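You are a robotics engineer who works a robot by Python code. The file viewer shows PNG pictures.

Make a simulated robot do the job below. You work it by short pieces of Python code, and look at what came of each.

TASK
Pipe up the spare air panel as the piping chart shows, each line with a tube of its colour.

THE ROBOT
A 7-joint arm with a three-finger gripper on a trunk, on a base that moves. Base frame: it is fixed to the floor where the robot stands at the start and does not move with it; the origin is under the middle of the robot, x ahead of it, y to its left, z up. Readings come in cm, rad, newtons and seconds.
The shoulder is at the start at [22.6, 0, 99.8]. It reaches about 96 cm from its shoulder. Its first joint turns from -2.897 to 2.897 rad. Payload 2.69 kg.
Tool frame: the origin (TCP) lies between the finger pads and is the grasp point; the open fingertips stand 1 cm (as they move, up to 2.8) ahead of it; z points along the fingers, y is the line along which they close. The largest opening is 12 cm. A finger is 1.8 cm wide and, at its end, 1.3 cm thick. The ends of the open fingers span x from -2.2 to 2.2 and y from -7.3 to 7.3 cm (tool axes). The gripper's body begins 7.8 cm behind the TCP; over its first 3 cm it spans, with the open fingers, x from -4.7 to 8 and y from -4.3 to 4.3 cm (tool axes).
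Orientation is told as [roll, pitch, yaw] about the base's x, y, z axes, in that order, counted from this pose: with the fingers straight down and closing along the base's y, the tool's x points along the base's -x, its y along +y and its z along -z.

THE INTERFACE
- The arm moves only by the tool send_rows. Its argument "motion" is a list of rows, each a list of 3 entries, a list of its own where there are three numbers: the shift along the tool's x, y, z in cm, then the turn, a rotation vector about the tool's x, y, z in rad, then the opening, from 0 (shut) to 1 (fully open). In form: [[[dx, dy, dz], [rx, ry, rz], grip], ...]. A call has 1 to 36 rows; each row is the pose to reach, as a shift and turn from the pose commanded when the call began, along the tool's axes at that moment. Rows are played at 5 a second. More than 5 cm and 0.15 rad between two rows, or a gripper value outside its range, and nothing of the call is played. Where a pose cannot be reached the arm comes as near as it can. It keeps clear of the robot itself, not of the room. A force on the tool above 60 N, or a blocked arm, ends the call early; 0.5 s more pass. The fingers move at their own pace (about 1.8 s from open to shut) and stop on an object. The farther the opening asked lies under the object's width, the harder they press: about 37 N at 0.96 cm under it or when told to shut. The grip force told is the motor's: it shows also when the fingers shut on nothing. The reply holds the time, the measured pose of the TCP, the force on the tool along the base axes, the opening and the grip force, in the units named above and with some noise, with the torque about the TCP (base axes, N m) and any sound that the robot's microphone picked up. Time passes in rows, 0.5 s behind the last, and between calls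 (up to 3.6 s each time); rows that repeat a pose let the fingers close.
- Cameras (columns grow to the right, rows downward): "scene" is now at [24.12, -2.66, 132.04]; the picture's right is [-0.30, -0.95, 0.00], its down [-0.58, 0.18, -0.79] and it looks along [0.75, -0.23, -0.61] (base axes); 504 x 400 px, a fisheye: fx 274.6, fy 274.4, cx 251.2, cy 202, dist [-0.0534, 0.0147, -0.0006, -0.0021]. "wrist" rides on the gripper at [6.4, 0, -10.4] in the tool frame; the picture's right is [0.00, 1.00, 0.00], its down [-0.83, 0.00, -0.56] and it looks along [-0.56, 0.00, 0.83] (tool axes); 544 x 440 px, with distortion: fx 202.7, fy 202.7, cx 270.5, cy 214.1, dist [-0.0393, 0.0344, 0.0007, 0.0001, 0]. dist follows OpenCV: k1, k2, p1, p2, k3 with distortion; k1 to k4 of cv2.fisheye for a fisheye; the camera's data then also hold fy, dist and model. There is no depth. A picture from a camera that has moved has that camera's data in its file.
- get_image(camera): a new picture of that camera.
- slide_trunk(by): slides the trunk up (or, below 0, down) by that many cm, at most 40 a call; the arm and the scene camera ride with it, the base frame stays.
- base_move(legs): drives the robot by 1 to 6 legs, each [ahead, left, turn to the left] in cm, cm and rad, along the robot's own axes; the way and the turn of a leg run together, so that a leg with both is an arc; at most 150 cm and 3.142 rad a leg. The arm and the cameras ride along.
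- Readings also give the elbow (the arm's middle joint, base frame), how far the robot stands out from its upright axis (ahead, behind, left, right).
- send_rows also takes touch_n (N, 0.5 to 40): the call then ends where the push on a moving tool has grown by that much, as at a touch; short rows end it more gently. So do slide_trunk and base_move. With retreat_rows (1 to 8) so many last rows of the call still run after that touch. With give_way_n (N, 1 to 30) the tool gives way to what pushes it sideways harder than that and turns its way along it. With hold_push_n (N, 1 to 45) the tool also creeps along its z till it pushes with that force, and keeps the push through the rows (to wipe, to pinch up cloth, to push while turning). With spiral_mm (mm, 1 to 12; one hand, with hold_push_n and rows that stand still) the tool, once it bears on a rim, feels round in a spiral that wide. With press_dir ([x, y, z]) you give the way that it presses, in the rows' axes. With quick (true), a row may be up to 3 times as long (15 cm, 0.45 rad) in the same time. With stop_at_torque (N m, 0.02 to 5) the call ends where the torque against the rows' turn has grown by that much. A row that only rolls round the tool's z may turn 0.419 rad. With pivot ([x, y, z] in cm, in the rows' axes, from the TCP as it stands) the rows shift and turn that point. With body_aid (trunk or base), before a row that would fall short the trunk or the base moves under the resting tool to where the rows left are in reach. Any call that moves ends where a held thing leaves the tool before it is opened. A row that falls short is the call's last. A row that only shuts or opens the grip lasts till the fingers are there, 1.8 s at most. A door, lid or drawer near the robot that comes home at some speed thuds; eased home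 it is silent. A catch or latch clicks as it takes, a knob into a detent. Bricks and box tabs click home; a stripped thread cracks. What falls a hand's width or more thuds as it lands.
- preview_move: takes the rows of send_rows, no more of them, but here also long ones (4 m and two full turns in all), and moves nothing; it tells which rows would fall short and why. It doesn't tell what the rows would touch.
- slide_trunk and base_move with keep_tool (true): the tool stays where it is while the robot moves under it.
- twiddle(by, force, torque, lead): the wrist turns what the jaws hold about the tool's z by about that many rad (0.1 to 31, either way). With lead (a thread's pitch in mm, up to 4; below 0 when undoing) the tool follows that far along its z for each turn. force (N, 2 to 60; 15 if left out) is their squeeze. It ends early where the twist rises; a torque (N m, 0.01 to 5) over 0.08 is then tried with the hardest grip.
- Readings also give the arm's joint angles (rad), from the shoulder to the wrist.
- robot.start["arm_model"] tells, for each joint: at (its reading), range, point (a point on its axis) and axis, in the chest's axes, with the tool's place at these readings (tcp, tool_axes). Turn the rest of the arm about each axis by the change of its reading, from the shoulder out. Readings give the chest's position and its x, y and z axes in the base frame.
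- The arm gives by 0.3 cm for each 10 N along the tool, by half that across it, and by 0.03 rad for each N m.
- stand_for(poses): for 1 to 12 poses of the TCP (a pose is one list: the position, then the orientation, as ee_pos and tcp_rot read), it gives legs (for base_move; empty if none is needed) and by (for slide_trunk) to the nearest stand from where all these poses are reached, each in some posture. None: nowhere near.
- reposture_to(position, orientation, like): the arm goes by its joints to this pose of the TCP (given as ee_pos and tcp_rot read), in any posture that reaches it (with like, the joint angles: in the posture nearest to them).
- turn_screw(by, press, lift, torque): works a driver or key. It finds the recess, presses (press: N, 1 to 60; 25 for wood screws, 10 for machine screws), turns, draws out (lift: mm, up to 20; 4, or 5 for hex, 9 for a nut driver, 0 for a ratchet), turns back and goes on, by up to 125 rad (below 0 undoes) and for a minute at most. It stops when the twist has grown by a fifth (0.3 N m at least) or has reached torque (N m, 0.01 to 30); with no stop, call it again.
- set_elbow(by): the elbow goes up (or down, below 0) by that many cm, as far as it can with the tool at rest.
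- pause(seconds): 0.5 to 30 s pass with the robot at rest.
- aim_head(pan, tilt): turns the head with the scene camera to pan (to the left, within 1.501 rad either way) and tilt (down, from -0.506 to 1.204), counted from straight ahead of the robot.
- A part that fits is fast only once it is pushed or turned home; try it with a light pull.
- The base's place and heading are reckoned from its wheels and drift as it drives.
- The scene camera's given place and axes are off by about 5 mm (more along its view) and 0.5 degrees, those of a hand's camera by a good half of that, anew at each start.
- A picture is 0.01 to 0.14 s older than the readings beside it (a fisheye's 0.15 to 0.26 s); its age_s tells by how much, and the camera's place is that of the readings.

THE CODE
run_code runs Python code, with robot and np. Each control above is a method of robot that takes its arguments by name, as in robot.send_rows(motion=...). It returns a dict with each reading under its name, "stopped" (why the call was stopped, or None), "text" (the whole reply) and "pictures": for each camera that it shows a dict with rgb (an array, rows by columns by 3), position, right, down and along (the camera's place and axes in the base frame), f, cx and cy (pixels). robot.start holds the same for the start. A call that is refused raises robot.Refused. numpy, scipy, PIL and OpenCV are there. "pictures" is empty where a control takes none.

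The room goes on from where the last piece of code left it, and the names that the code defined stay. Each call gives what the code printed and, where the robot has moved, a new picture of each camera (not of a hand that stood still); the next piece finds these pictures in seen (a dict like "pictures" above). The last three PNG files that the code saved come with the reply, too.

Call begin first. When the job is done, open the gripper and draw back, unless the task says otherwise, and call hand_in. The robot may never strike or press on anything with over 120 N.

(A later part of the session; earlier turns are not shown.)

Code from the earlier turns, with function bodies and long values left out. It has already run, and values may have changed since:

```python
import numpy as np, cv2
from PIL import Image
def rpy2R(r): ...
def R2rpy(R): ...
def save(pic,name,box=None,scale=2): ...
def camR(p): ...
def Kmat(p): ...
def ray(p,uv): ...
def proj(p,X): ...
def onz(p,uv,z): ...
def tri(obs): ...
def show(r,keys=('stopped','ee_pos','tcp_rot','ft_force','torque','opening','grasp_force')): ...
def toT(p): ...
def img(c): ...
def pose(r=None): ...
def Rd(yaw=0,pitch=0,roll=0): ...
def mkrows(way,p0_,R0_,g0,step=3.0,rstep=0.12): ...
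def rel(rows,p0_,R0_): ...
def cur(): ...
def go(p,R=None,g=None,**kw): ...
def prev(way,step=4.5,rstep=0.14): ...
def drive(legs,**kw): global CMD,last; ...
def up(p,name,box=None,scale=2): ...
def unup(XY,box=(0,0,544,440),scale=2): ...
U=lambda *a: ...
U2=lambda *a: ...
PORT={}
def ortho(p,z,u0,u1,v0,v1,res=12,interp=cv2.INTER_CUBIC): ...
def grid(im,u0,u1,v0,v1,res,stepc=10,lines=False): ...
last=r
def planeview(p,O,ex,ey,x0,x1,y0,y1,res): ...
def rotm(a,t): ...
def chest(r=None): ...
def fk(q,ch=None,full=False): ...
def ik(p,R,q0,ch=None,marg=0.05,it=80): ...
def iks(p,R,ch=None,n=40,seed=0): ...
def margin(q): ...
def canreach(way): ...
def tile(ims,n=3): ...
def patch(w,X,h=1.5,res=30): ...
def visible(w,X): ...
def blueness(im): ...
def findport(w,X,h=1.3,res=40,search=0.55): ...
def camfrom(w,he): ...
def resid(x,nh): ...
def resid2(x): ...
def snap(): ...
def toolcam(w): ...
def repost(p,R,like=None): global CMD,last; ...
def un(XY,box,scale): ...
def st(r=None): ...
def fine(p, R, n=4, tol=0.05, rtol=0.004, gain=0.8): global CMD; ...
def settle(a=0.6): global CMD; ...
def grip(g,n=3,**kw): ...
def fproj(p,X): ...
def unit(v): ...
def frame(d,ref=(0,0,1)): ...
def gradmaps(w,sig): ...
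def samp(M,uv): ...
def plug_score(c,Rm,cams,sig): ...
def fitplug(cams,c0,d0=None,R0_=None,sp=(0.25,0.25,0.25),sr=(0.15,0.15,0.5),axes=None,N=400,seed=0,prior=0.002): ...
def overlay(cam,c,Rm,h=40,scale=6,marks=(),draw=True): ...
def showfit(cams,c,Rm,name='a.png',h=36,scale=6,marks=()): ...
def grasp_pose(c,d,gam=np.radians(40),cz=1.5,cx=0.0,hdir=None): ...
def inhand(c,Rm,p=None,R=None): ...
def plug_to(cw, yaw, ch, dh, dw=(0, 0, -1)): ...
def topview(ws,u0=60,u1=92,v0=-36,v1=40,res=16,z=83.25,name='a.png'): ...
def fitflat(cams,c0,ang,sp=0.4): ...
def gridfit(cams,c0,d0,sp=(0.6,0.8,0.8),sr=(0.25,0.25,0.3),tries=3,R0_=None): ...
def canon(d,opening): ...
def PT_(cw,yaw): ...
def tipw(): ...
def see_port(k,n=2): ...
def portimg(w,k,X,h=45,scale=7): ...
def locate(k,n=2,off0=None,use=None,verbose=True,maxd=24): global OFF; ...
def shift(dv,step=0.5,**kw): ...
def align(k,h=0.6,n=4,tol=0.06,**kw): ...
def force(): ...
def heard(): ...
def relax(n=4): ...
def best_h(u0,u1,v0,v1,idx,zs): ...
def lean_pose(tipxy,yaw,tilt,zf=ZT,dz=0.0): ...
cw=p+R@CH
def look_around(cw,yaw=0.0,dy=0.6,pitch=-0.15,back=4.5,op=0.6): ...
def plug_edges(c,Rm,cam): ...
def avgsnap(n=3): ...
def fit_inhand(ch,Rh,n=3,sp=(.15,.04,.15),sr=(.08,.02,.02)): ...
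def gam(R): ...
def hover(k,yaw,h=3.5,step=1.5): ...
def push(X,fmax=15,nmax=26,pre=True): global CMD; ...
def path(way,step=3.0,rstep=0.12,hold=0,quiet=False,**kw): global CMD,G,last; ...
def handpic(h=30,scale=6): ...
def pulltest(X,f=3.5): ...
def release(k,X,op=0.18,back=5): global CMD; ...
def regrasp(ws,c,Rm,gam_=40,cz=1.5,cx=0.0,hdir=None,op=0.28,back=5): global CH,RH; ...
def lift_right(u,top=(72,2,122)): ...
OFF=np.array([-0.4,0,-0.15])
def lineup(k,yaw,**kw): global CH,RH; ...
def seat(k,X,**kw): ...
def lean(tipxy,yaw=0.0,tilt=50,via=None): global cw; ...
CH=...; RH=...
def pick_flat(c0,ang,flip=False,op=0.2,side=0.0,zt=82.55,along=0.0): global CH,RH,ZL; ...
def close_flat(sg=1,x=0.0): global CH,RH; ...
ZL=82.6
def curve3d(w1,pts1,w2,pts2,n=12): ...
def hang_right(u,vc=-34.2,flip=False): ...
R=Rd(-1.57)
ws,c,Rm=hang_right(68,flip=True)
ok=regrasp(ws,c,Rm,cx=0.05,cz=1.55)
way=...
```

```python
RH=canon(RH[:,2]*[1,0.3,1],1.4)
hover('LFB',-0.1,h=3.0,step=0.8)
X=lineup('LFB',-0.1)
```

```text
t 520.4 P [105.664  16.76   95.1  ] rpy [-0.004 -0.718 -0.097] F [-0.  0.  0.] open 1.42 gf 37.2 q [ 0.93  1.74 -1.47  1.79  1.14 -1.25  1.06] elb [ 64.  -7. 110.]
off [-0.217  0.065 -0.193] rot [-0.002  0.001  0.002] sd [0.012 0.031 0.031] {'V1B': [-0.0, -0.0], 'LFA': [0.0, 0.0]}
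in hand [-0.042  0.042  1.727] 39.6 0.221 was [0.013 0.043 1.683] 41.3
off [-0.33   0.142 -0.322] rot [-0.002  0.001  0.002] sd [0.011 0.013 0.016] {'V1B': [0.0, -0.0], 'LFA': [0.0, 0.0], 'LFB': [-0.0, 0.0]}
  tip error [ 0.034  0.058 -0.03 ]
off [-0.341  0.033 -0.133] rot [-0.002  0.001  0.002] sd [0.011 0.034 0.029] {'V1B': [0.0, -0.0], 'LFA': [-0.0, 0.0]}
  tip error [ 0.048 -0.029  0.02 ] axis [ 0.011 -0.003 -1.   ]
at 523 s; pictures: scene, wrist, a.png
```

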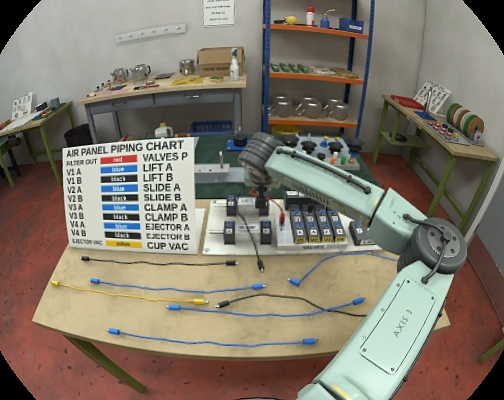

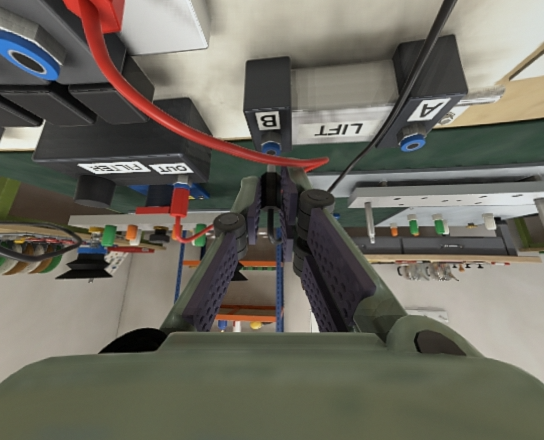

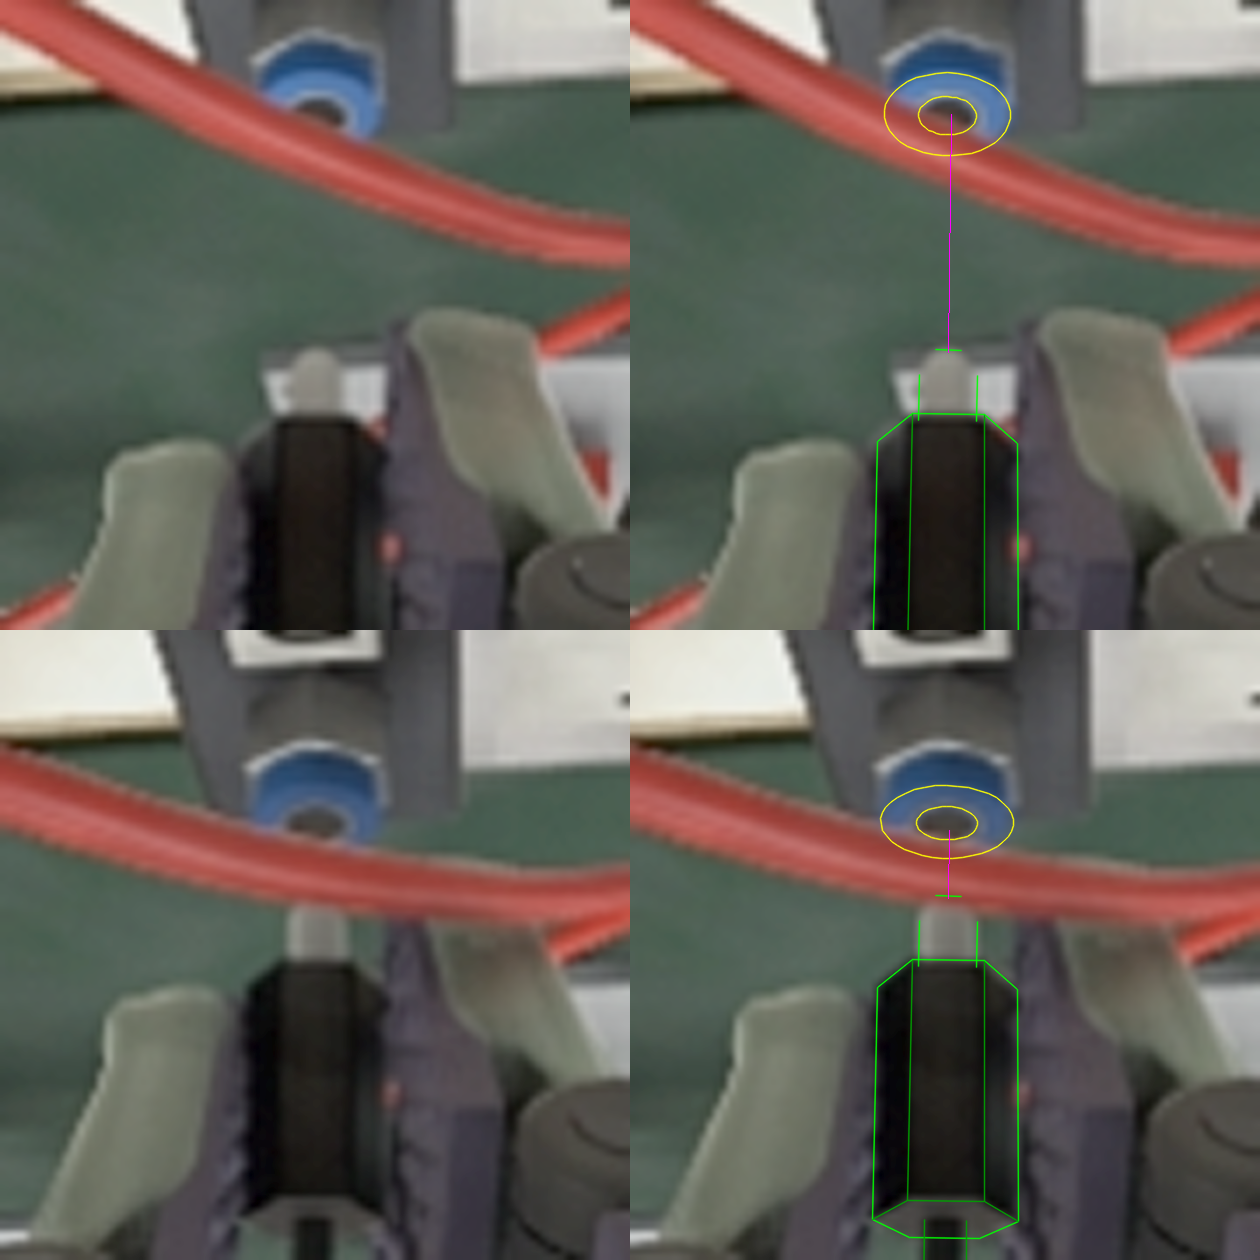

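```python
if seat('LFB',X):
    p,R=cur()
    path([(p+[-4,0,7],R),((86,18,103),Rd(0.0,-0.2))],step=2,hold=2)
    grip(0.6,quiet=True); w=snap(); save(w,'b.png',(170,50,400,330),3)
```

```text
0 [ 0.221  0.114 -0.01 ] [-0.  -0.1  0. ] 1.42 []
1 [ 0.082 -0.046 -0.111] [-1.5 -1.3  0.6] 1.42 []
2 [ 0.094  0.021 -0.178] [-0.2 -1.1  1.8] 1.42 []
3 [ 0.143  0.097 -0.425] [0.5 0.4 3.9] 1.42 []
4 [ 0.172 -0.089 -0.399] [0.  0.8 5. ] 1.42 []
5 [ 0.1   -0.134 -0.588] [1.2 0.8 7. ] 1.42 []
6 [ 0.144  0.02  -0.568] [-1.   0.5  9.8] 1.42 []
7 [ 0.144  0.02  -0.598] [-0.8  0.5 11.1] 1.42 []
8 [ 0.103  0.1   -0.995] [1.5 1.3 9.2] 1.42 ['heard: snap']
9 [ 0.149  0.107 -1.105] [-1.1 -0.5 10.2] 1.42 []
10 [ 0.152  0.106 -1.103] [-1.2  0.2 12.4] 1.42 []
11 [ 0.152  0.103 -1.103] [-3.8 -0.9 15.1] 1.42 []
snapped True
pull [-3.1 -0.2 -6.5] moved [-0.047 -0.052  0.017] []
holds True
relaxed [1.  1.1 1.5]
t 543.7 P [102.371  17.141  94.82 ] rpy [-0.001 -0.718 -0.096] F [-0.1 -0.7  0.1] open 2.15 gf 0.1 q [ 0.99  1.74 -1.46  1.91  1.13 -1.27  1.12] elb [ 63.  -8. 110.]
t 546.9 P [ 86.004  18.174 103.07 ] rpy [ 0.001 -0.205 -0.003] F [-0.7 -0.1  0.3] open 2.15 gf 0.0 q [ 1.08  1.88 -1.16  1.94  1.85 -1.7   0.95] elb [ 60.  -9. 116.]
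at 549 s; pictures: scene, wrist, a.png, b.png
```

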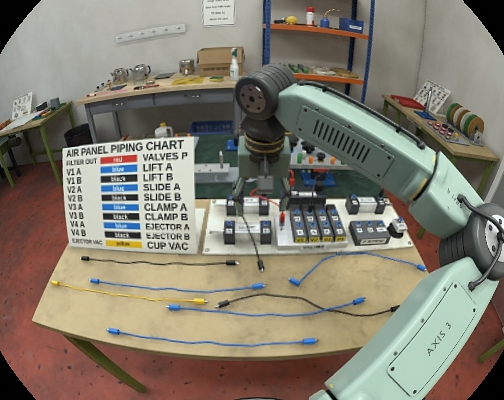

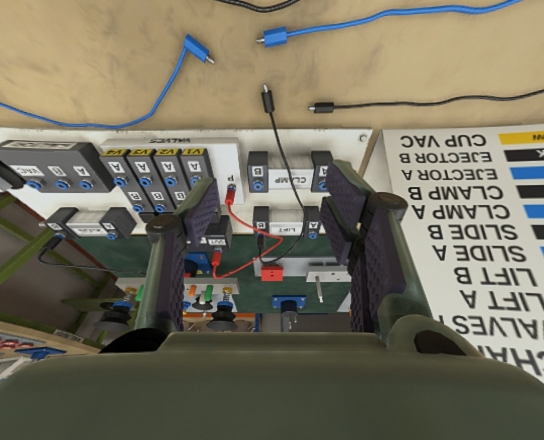

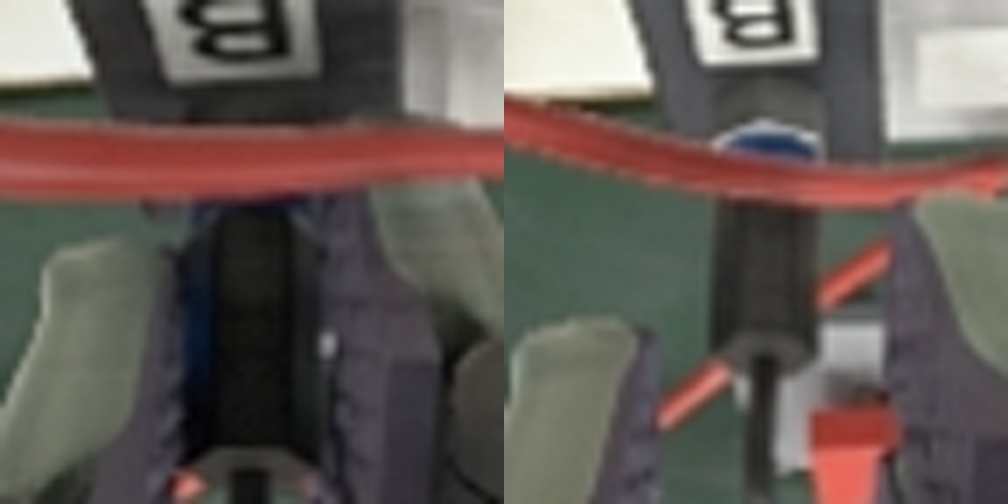

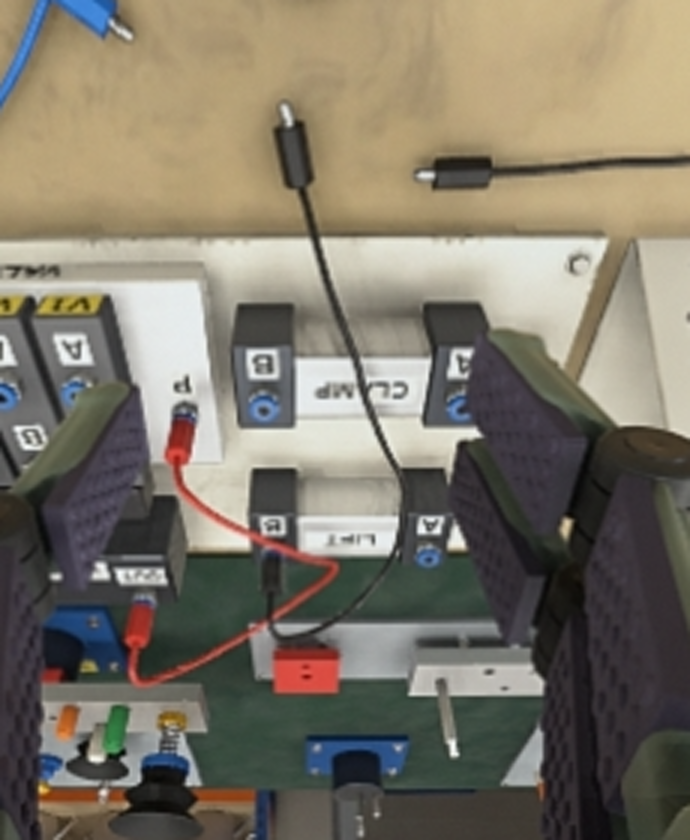

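```python
bx=(170,50)
def flat_guess(w,f,b):
    F_=onz(w,f,83.2);B_=onz(w,b,83.2);c0=(F_+B_)/2; ang=np.arctan2(*(F_-B_)[[1,0]]);print('guess',c0,ang);return c0,ang
c0,ang=flat_guess(w,un((289,125),bx,3),un((299,185),bx,3))
res=pick_flat(c0,ang,along=-0.35,zt=82.55)
def lean(tipxy,yaw=0.0,tilt=50,via=None):
    global cw
    p,R=cur()
    pl,Rl=lean_pose(tipxy,yaw,np.radians(tilt),zf=ZL)
    way=[(p+[0,0,1.5],R)]+(via or [])+[(pl+np.array([-0.5*np.cos(yaw),-0.5*np.sin(yaw),1.2]),Rl)]
    ok,t=canreach(way)
    if not ok: print(t); return None
    r=path(way,step=1,rstep=0.08,hold=1,touch_n=6,quiet=True);settle()
    if r['stopped']: return None
    go(pl+[0,0,0.5],Rl,step=0.3,touch_n=3,quiet=True)
    r=go(pl+[0,0,-0.6],Rl,step=0.12,touch_n=2.5,quiet=True); print('set at',pose()[0],'planned',pl,bool(r['stopped']))
    if r['stopped']: shift((0,0,0.08),quiet=True)
    w1=snap(); grip(0.25,quiet=True); robot.pause(seconds=1); w2=snap()
    p,R=pose(); cw=p+R@CH; dw=R@RH[:,2]
    Image.fromarray(np.concatenate([overlay(w1,cw,None,60,4),overlay(w2,cw,None,60,4)],1)).save('b.png')
    p,R=cur(); go(p-R[:,2]*2.5+[0,0,2],Rd(yaw,-0.65),step=1,quiet=True)
    ws=look_around(cw,yaw)
    c,Rm,sc=gridfit(ws,cw+[0,0,-0.4],dw,sp=(0.5,0.5,0.4));print('leaning',c,Rm[:,2],'incl',np.degrees(np.arcsin(-Rm[2,2])).round(),round(sc,3),'tip z',(c+Rm[:,2]*1.9)[2]-0.3)
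    showfit(ws,c,Rm,'c.png',h=50,scale=4)
    return ws,c,Rm
if res and 1.1<last['opening']<1.5: L=lean((87.6,16.4),via=[((85,14,90),Rd(0,-0.3))])
```

```text
guess [86.113 17.846 83.2  ] -2.9580122041814527
plug [85.985 17.783 83.146] [-0.974 -0.227  0.003] 0.234
plug [86.176 17.761 83.142] [-0.972 -0.233  0.006] 0.223
t 554.4 P [86.488 18.011 84.69 ] rpy [ 0.001 -0.005  0.231] F [-0.2 -0.1  1.1] open 2.43 gf 0.1 q [ 1.01  1.65 -1.5   1.95  1.67 -1.61  0.71] elb [ 63.  -9. 107.]
   > stopped in row 12: the force on the tool changed by as much as was asked; the commanded pose now lies on the row's line, as far along as the tool got
down at [86.488 18.011 84.69 ] expected [86.517 17.842 84.77 ] touched True
t 556.4 P [86.564 17.955 84.82 ] rpy [0.002 0.005 0.231] F [-0.   0.1  0.2] open 1.42 gf 36.0 q [ 1.01  1.65 -1.5   1.94  1.68 -1.61  0.71] elb [ 63.  -9. 107.]
in hand [0.582 0.034 1.659] [ 1.    -0.023 -0.014] 0.193
t 566.1 P [87.916 16.34  85.67 ] rpy [-0.004 -0.871  0.006] F [ 0.1 -0.5  0.4] open 1.42 gf 37.0 q [ 1.36  1.51 -1.6   2.49  0.69 -1.26  1.25] elb [ 52. -15. 100.]
   > stopped in row 10: the force on the tool changed by as much as was asked; the commanded pose now lies on the row's line, as far along as the tool got
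set at [87.916 16.34  85.67 ] planned [87.944 16.409 85.72 ] True
leaning [88.533 15.976 83.835] [-0.635 -0.444 -0.632] incl 39.0 0.229 tip z 82.33403435078382
at 575 s; pictures: scene, wrist, a.png, b.png, c.png
```

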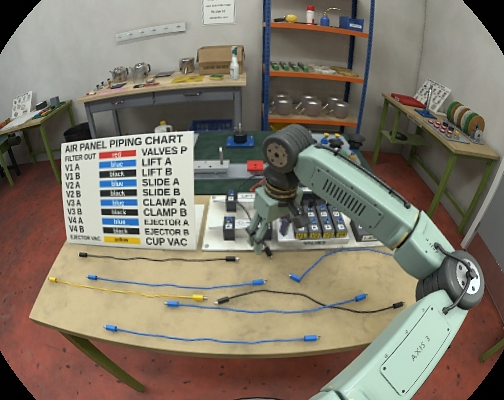

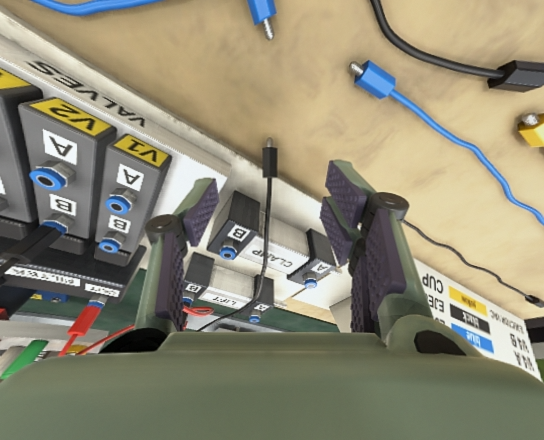

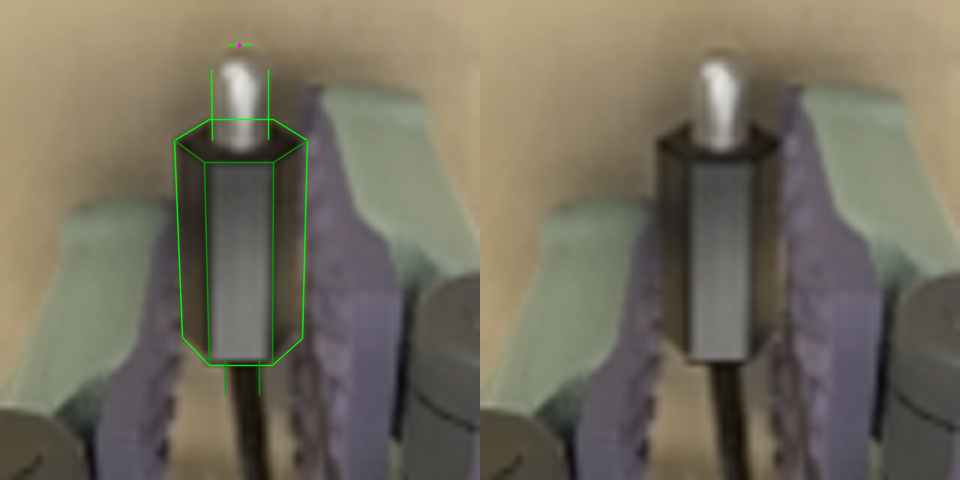

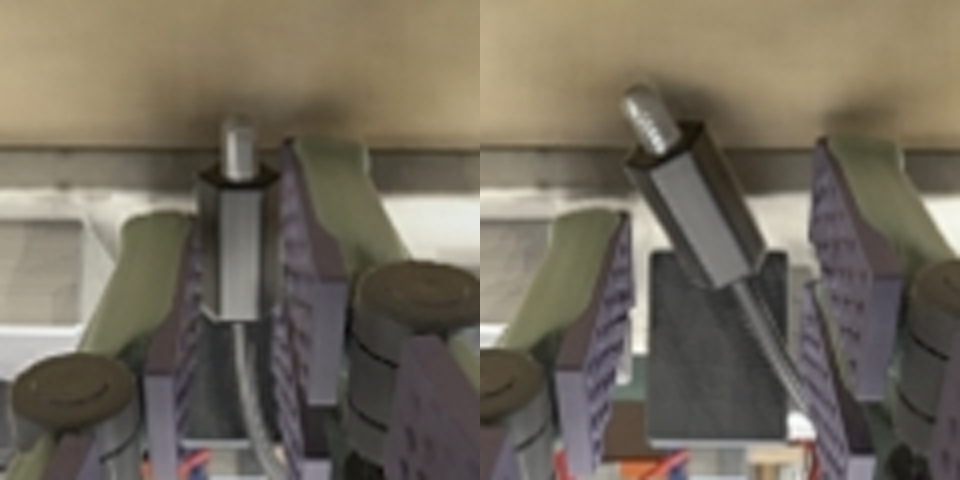

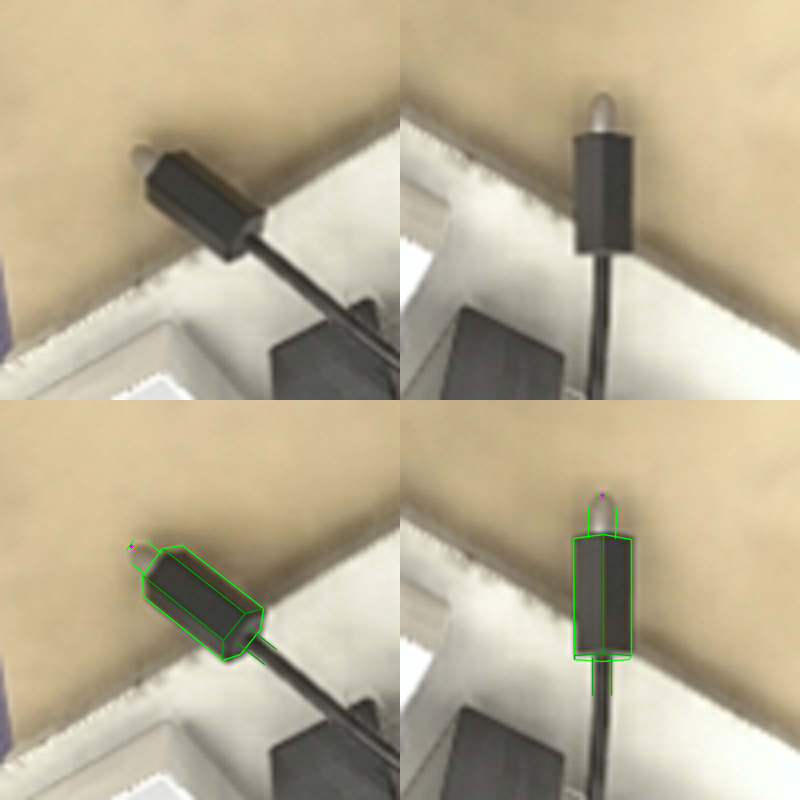

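```python
ws,c,Rm=L
ok=regrasp(ws,c,Rm,gam_=50,cz=1.65,cx=0.15,back=4.5,op=0.22);print(ok)
```

```text
refit [88.756 16.006 83.918] [0.223 0.03  0.083] [-0.645 -0.456 -0.613] 0.257
t 578.6 P [88.872 16.02  85.78 ] rpy [0.003 0.032 0.614] F [-0.3 -0.1  0.4] open 2.59 gf 0.1 q [ 0.98  1.64 -1.43  1.82  1.69 -1.72  0.25] elb [ 64.  -8. 105.]
   > stopped in row 6: the force on the tool changed by as much as was asked; the commanded pose now lies on the row's line, as far along as the tool got
False
at 579 s; pictures: scene, wrist
```

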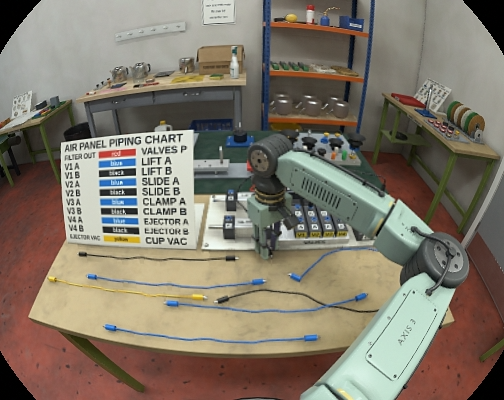

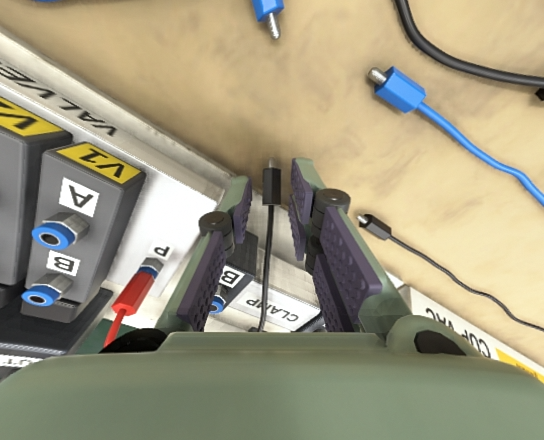

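```python
w=avgsnap(2); ch,Rh=inhand(np.array([88.756,16.006,83.918]),Rm)
c1,R1,sc=fitplug([toolcam(w)],ch,R0_=Rh,sp=(0.2,0.2,0.2),sr=(0.05,0.05,0.2));print(ch,c1,gam(R1),sc)
p,R=pose(); shift(R[:,0]*(c1[0]-0.0)+[0,0,0.04],hold=1,quiet=True)
grip(0)
CH,RH,sc,wf=fit_inhand(np.array([0,0,c1[2]]),R1);print('in hand',CH,gam(RH),round(sc,3))
p,R=cur(); go(p+[0,0,2.5],R,step=0.7,hold=1)
c2,R2,sc,w2=fit_inhand(CH,RH);print(c2,gam(R2),sc)
Image.fromarray(np.concatenate([overlay(wf,CH,RH),overlay(w2,c2,R2),overlay(w2,c2,None)],1)).save('a.png')
```

```text
[0.043 0.049 1.864] [0.167 0.08  2.074] 51.2 0.23021782554841172
t 580.6 P [88.791 15.924 85.9  ] rpy [0.003 0.032 0.614] F [ 0. -0.  0.] open 1.24 gf 37.5 q [ 0.98  1.64 -1.43  1.83  1.69 -1.72  0.25] elb [ 63.  -8. 105.]
in hand [-0.017  0.024  2.152] 52.3 0.227
t 582.0 P [88.589 15.919 88.41 ] rpy [0.001 0.032 0.614] F [ 0.4 -0.6  0.1] open 1.24 gf 37.0 q [ 0.97  1.67 -1.39  1.81  1.72 -1.76  0.24] elb [ 63.  -8. 106.]
[-0.06   0.022  2.212] 52.6 0.2603898624644547
at 582 s; pictures: scene, wrist, a.png
```

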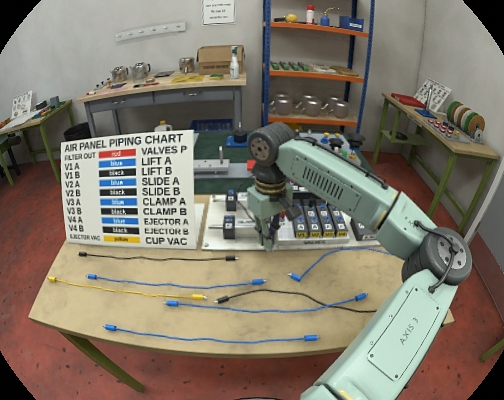

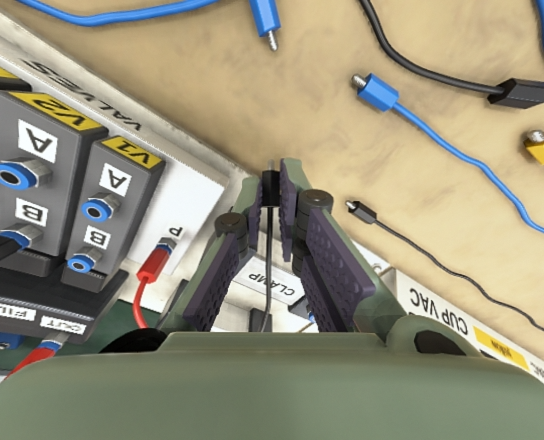

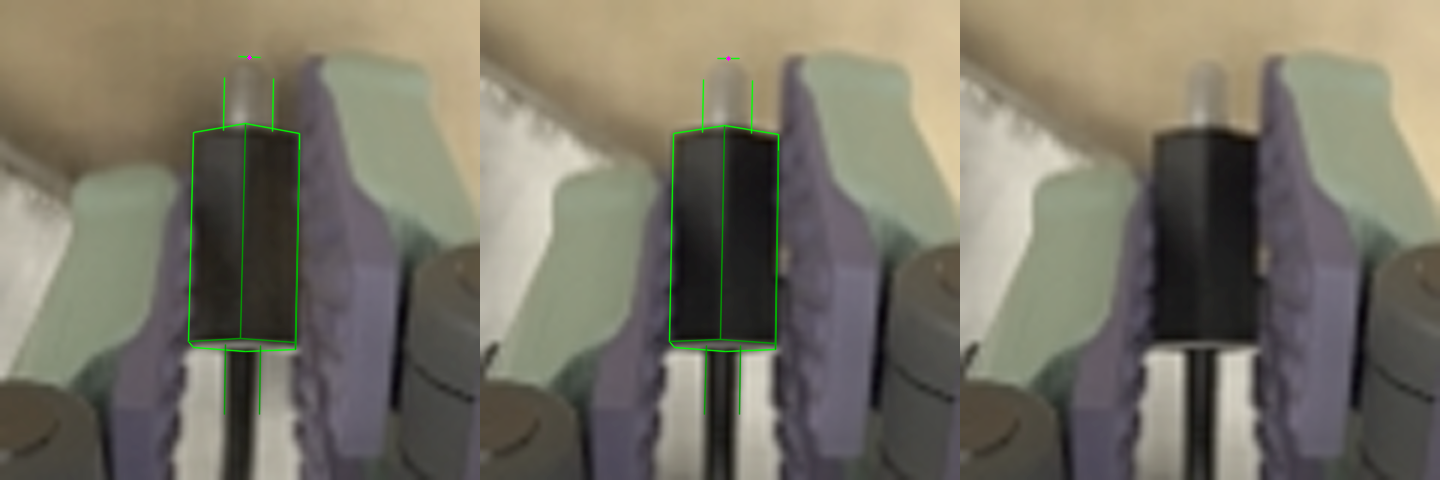

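```python
CH=(CH+c2)/2; RH=canon((RH[:,2]+R2[:,2])*[1,0.3,1],last['opening'])
way=[PT_((88,15,98),0.3),PT_((94,8,110),0.0),PT_((97,-2,116),-0.3)]
print(canreach(way)[1]);path(way,step=1.5,rstep=0.08,hold=3)
s1=img('scene')
way=[PT_((101,6,108),-0.3),PT_((100,7.8,99),-0.1)]
print(canreach(way)[1]);path(way,step=1.2,rstep=0.08,hold=3)
w1=snap()
hover('V1B',0.0,h=4.5)
s=img('scene');save(np.concatenate([s1['rgb'][90:270,200:400],s['rgb'][90:270,200:400]],1),'b.png',None,4)
save(w1,'a.png',None,1)
```

```text
every row is in reach
t 588.9 P [ 95.416  -1.545 117.39 ] rpy [-0.011 -0.915 -0.287] F [ 0.1 -0.2  0. ] open 1.24 gf 36.9 q [ 1.31  1.82 -0.94  1.81  1.28 -1.5   0.81] elb [ 52. -13. 112.]
every row is in reach
t 593.2 P [ 98.355   8.069 100.44 ] rpy [-0.005 -0.914 -0.095] F [-0.   0.3 -0.3] open 1.24 gf 36.9 q [ 1.26  1.62 -1.22  2.08  1.05 -1.3   0.95] elb [ 55. -14. 104.]
t 594.3 P [97.835  7.916 97.39 ] rpy [-0.013 -0.918  0.01 ] F [-0.3  0.1 -0.2] open 1.24 gf 36.4 q [ 1.32  1.54 -1.26  2.12  1.04 -1.21  0.84] elb [ 53. -14. 101.]
at 594 s; pictures: scene, wrist, b.png, a.png
```

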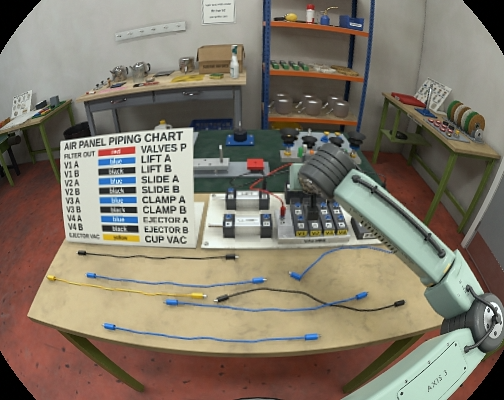

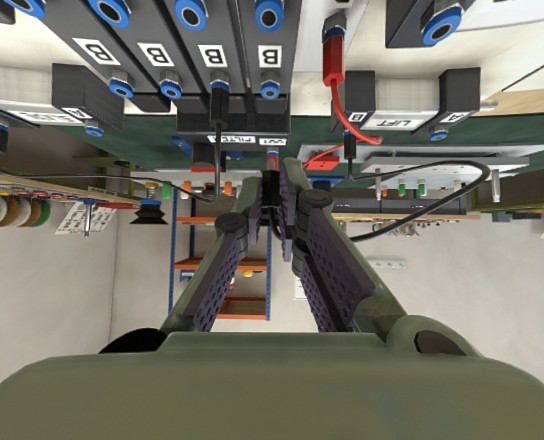

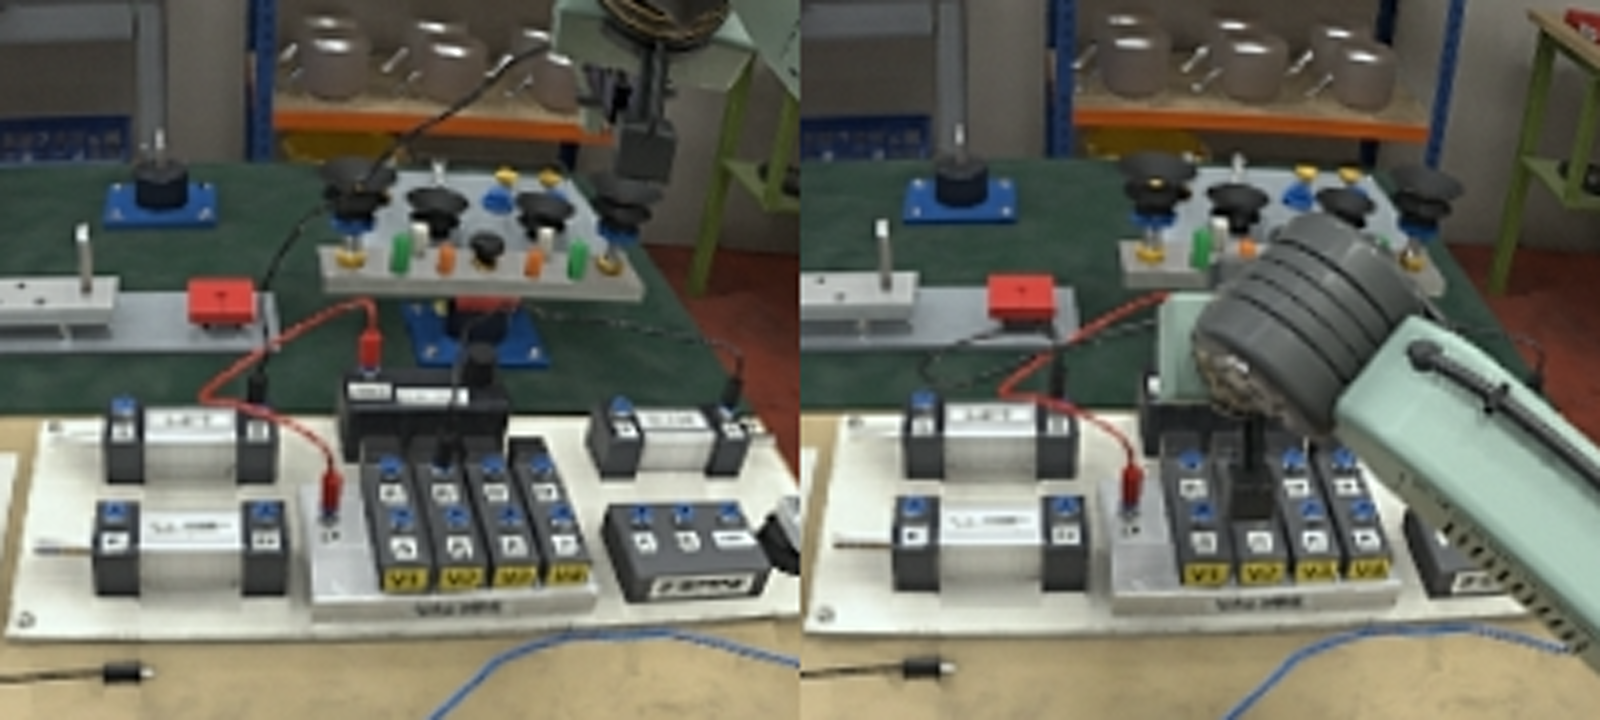

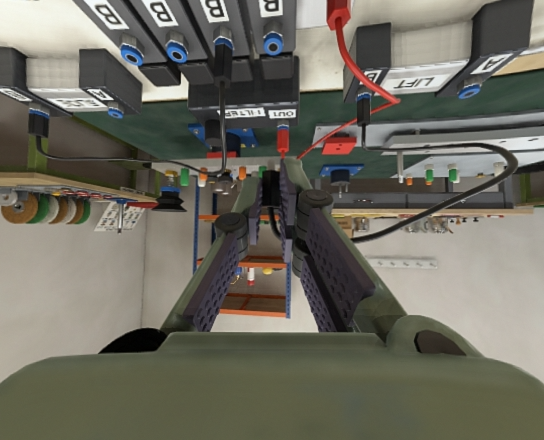

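```python
X=lineup('V1B',0.0)
Image.open('a.png').save('b.png')
t,d=tipw(); print(t-X)
if np.hypot(*(t-X)[:2])<0.4 and seat('V1B',X,op=0.165):
    p,R=cur()
    path([(p+[-7,0,6],R),((78,-8,102),Rd(0.2,-0.3))],step=2,hold=2)
    s=img('scene');save(s,'c.png',(200,140,400,300),6)
```

```text
off [-0.351 -0.108 -0.18 ] rot [-0.005  0.002 -0.   ] sd [0.014 0.008 0.016] {'V1A': [-0.0, -0.0], 'V1B': [0.1, -0.1], 'V2A': [-0.2, -0.2], 'V3B': [-0.1, 0.1], 'V4B': [0.2, 0.1], 'CLB': [-0.1, 0.2]}
in hand [-0.031  0.004  2.308] 57.4 0.241 was [-0.038  0.023  2.182] 52.4
off [-0.511  0.001 -0.383] rot [-0.006  0.002 -0.   ] sd [0.011 0.007 0.013] {'V1A': [0.0, -0.1], 'V1B': [-0.0, 0.1], 'V2A': [-0.1, -0.1], 'V3A': [0.0, 0.1], 'V3B': [0.2, -0.1], 'V4B': [-0.1, -0.2], 'CLB': [-0.0, 0.0]}
  tip error [-0.073  0.048 -0.013]
off [-0.481  0.031 -0.214] rot [-0.004  0.001  0.002] sd [0.011 0.007 0.012] {'V1A': [-0.1, -0.1], 'V1B': [-0.0, 0.1], 'V2A': [-0.0, -0.1], 'V3A': [0.3, 0.1], 'V3B': [0.5, -0.1], 'V4A': [-0.6, -0.0], 'V4B': [0.6, 0.0], 'CLB': [-0.1, 0.0]}
  tip error [0.067 0.072 0.125] axis [-0.043  0.002 -0.999]
[ 0.053 -0.092  0.445]
0 [0.061 0.105 0.005] [-0.1  0.  -0.3] 1.24 []
1 [ 0.198  0.03  -0.255] [-0.2  0.4 -0.1] 1.24 []
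2 [ 0.21   0.056 -0.215] [ 0.1 -0.   0.8] 1.24 []
3 [ 0.162 -0.09  -0.37 ] [ 0.8 -0.2  2.5] 1.24 []
4 [ 0.079  0.103 -0.468] [ 0.7 -0.9  4.6] 1.24 []
5 [ 0.326  0.024 -0.558] [ 1.1 -0.1  5.3] 1.24 []
6 [ 0.324  0.014 -0.604] [ 0.9 -0.4  7.4] 1.24 []
7 [ 0.278 -0.074 -0.578] [-0.9 -0.3  9. ] 1.24 []
8 [ 0.229 -0.101 -0.774] [-1.3 -0.6 11.1] 1.24 []
9 [ 0.176  0.007 -1.014] [ 1.7 -0.7  9. ] 1.24 ['heard: snap']
10 [ 0.26   0.027 -1.176] [-0.4 -0.6  9.6] 1.24 []
11 [ 0.261  0.026 -1.173] [-1.   0.5 12. ] 1.24 []
12 [ 0.269  0.023 -1.172] [-0.4  0.8 15.6] 1.24 []
snapped True
pull [-1.2 -0.2 -5. ] moved [-0.025  0.024  0.168] []
holds True
relaxed [ 1.1  1.6 -0.2]
t 619.5 P [93.824  7.776 94.48 ] rpy [-0.01  -0.912  0.007] F [ 0.   0.2 -0.4] open 1.91 gf 0.1 q [ 1.42  1.51 -1.29  2.25  1.02 -1.21  0.87] elb [ 50. -16.  99.]
t 623.2 P [ 77.894  -8.223 102.02 ] rpy [ 0.003 -0.306  0.197] F [-0.  -0.1  0.3] open 1.91 gf 0.0 q [ 1.67  1.68 -1.02  1.88  1.84 -1.74  0.11] elb [ 40. -16. 107.]
at 623 s; pictures: scene, wrist, b.png, a.png, c.png
```

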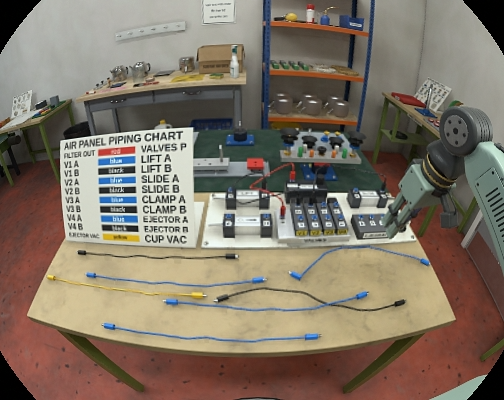

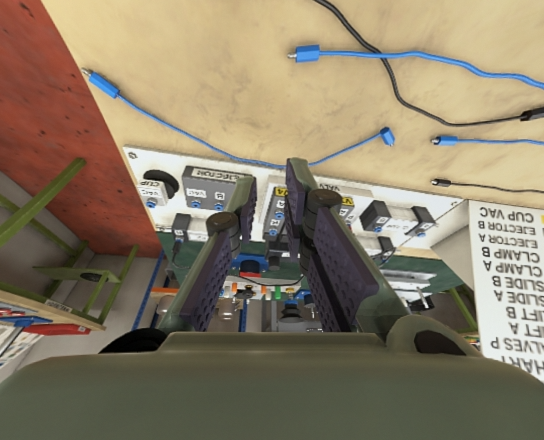

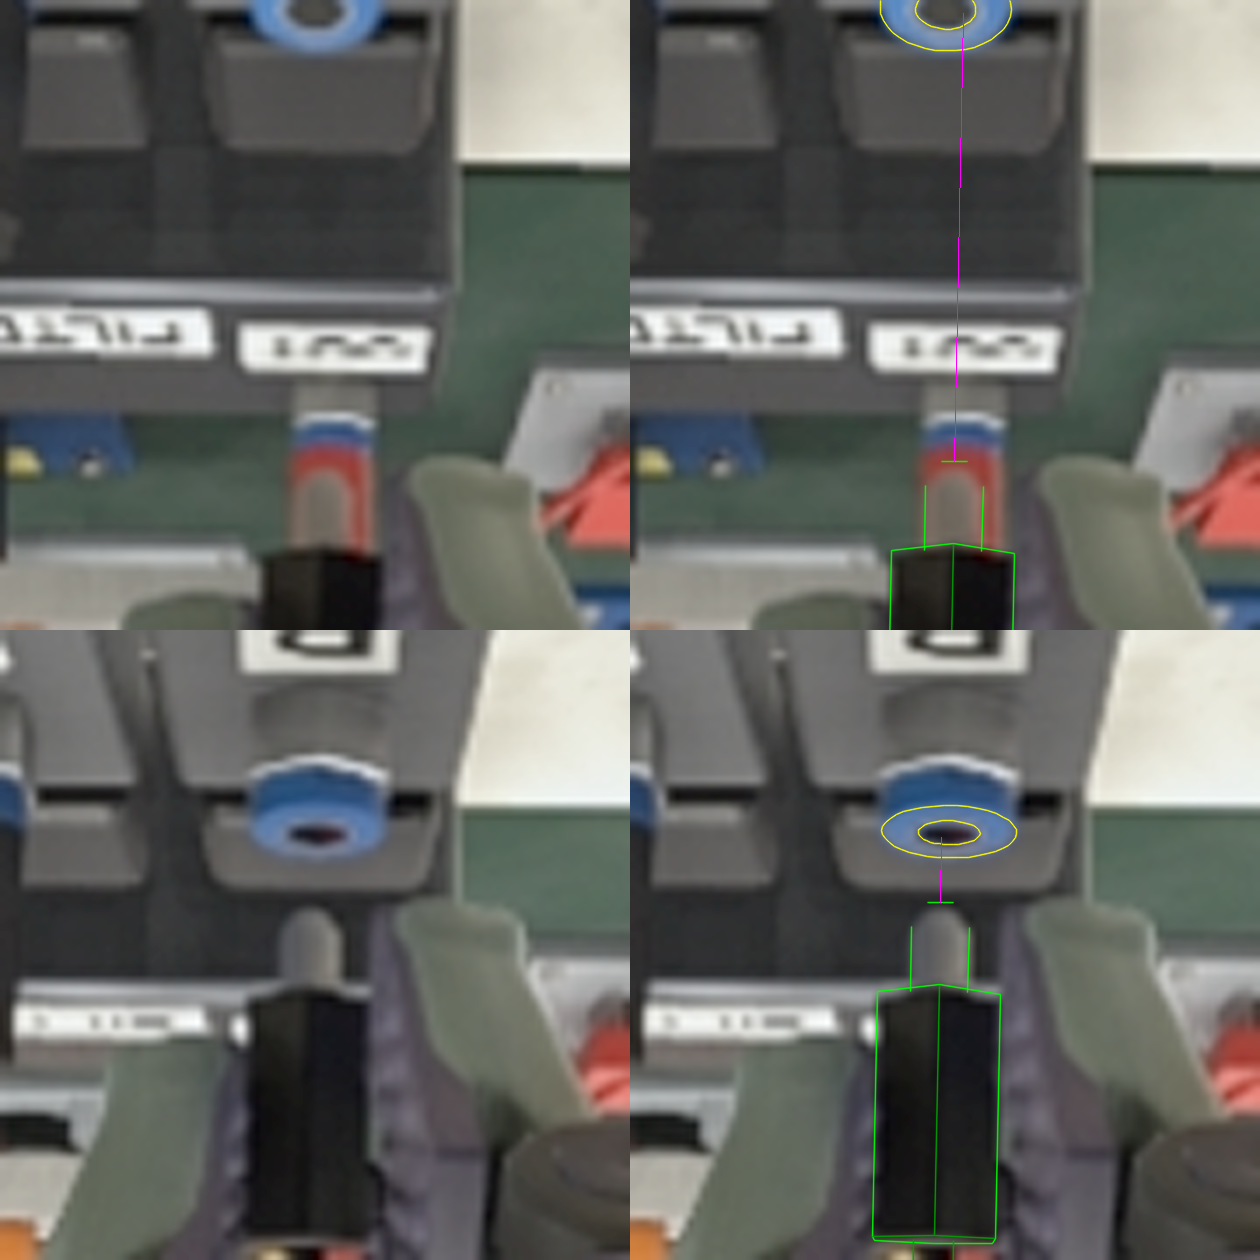

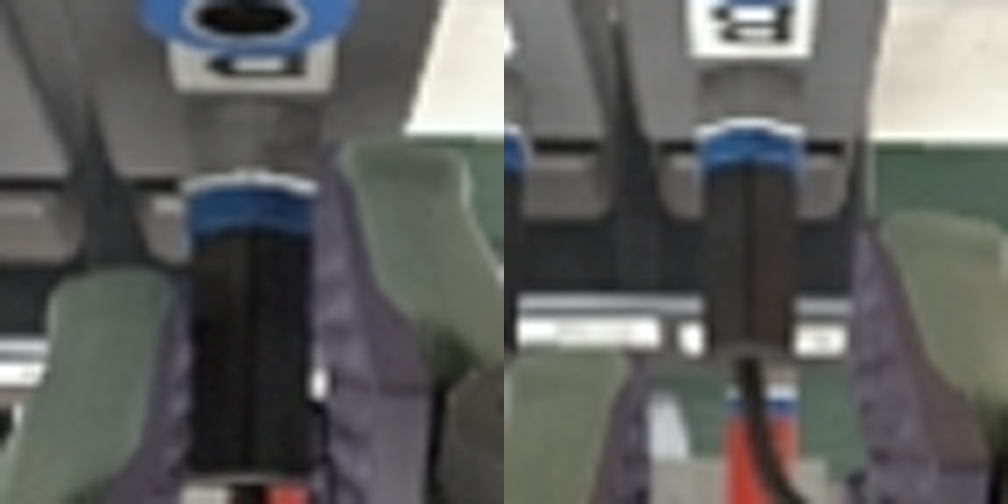

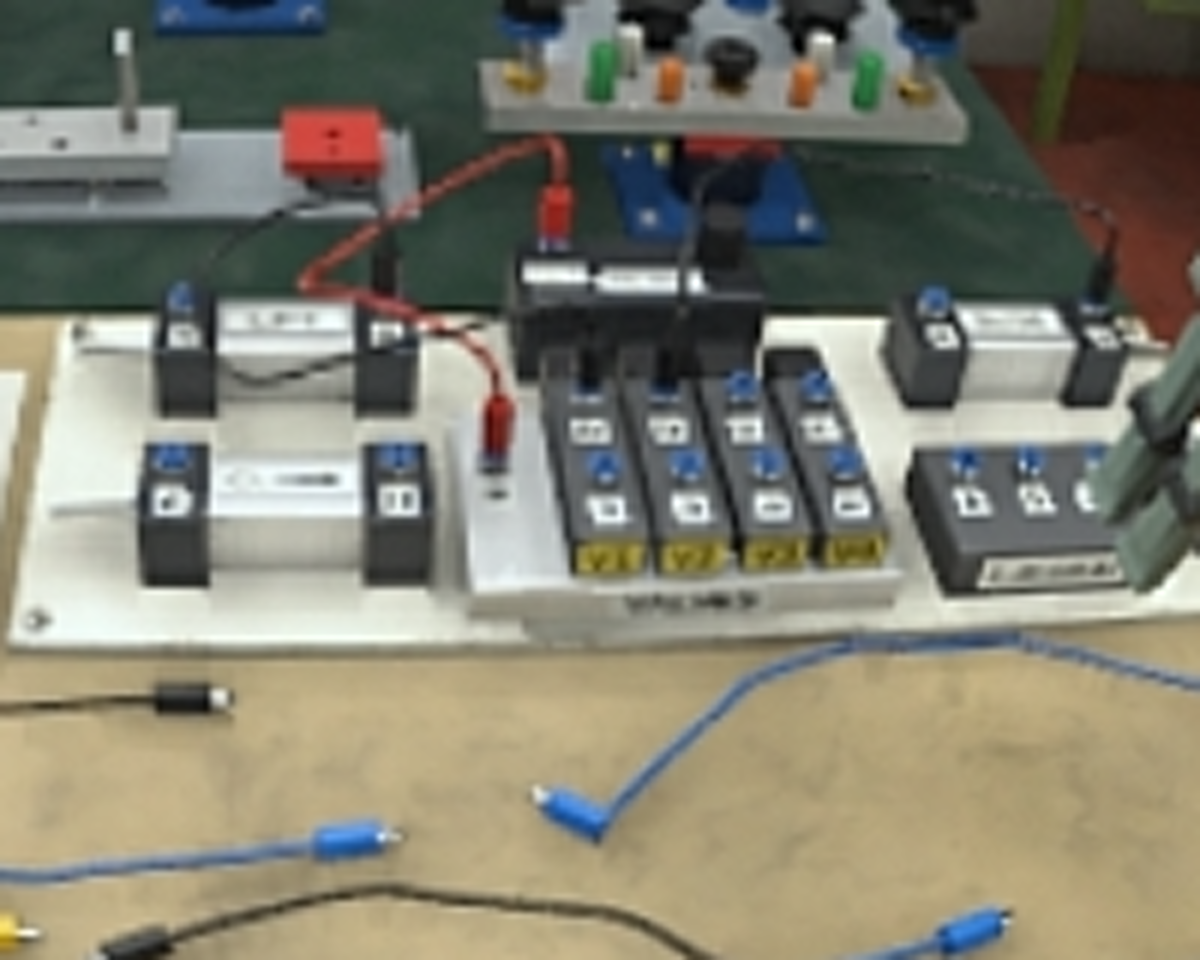

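```python
go((81,-26,92),Rd(1.1),0.25,hold=2,quiet=True)
res=pick_flat((82.3,-27.3),-2.1,zt=82.6)
if res and 1.1<last['opening']<1.5:
    p,R=cur(); path([(p+[0,0,2],R),((81,-29,87.5),Rd(1.57))],step=1,quiet=True)
    ws,c,Rm=hang_right(80)
```

```text
plug [ 82.145 -27.36   83.199] [-0.555 -0.832 -0.001] 0.224
plug [ 82.126 -27.281  83.197] [-0.56  -0.828 -0.002] 0.212
t 630.4 P [ 82.282 -27.375  84.79 ] rpy [ 0.001 -0.004  0.976] F [-0.3 -0.6 -0.1] open 2.42 gf 0.0 q [ 1.45  1.61 -1.44  1.22  1.57 -1.71 -1.2 ] elb [ 48. -16. 103.]
   > stopped in row 13: the force on the tool changed by as much as was asked; the commanded pose now lies on the row's line, as far along as the tool got
down at [ 82.282 -27.375  84.79 ] expected [ 82.126 -27.281  84.82 ] touched True
t 632.4 P [ 82.119 -27.29   84.89 ] rpy [ 0.001 -0.004  0.976] F [ 0.2 -0.   0. ] open 1.4 gf 37.0 q [ 1.45  1.61 -1.43  1.22  1.57 -1.72 -1.2 ] elb [ 48. -16. 103.]
in hand [0.064 0.003 1.652] [1.    0.001 0.004] 0.168
t 644.4 P [ 81.521 -34.617  86.02 ] rpy [-0.002  0.002  2.073] F [ 0.2 -0.  -0.2] open 8.39 gf 0.1 q [ 1.36  1.61 -1.4   0.88  1.49 -1.72 -2.55] elb [ 52. -15. 104.]
hanging [ 80.044 -33.034  78.966] [-0.003 -0.446 -0.895] [ 0.954 -0.27   0.131] 0.268
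at 644 s; pictures: scene, wrist, a.png, c.png
```

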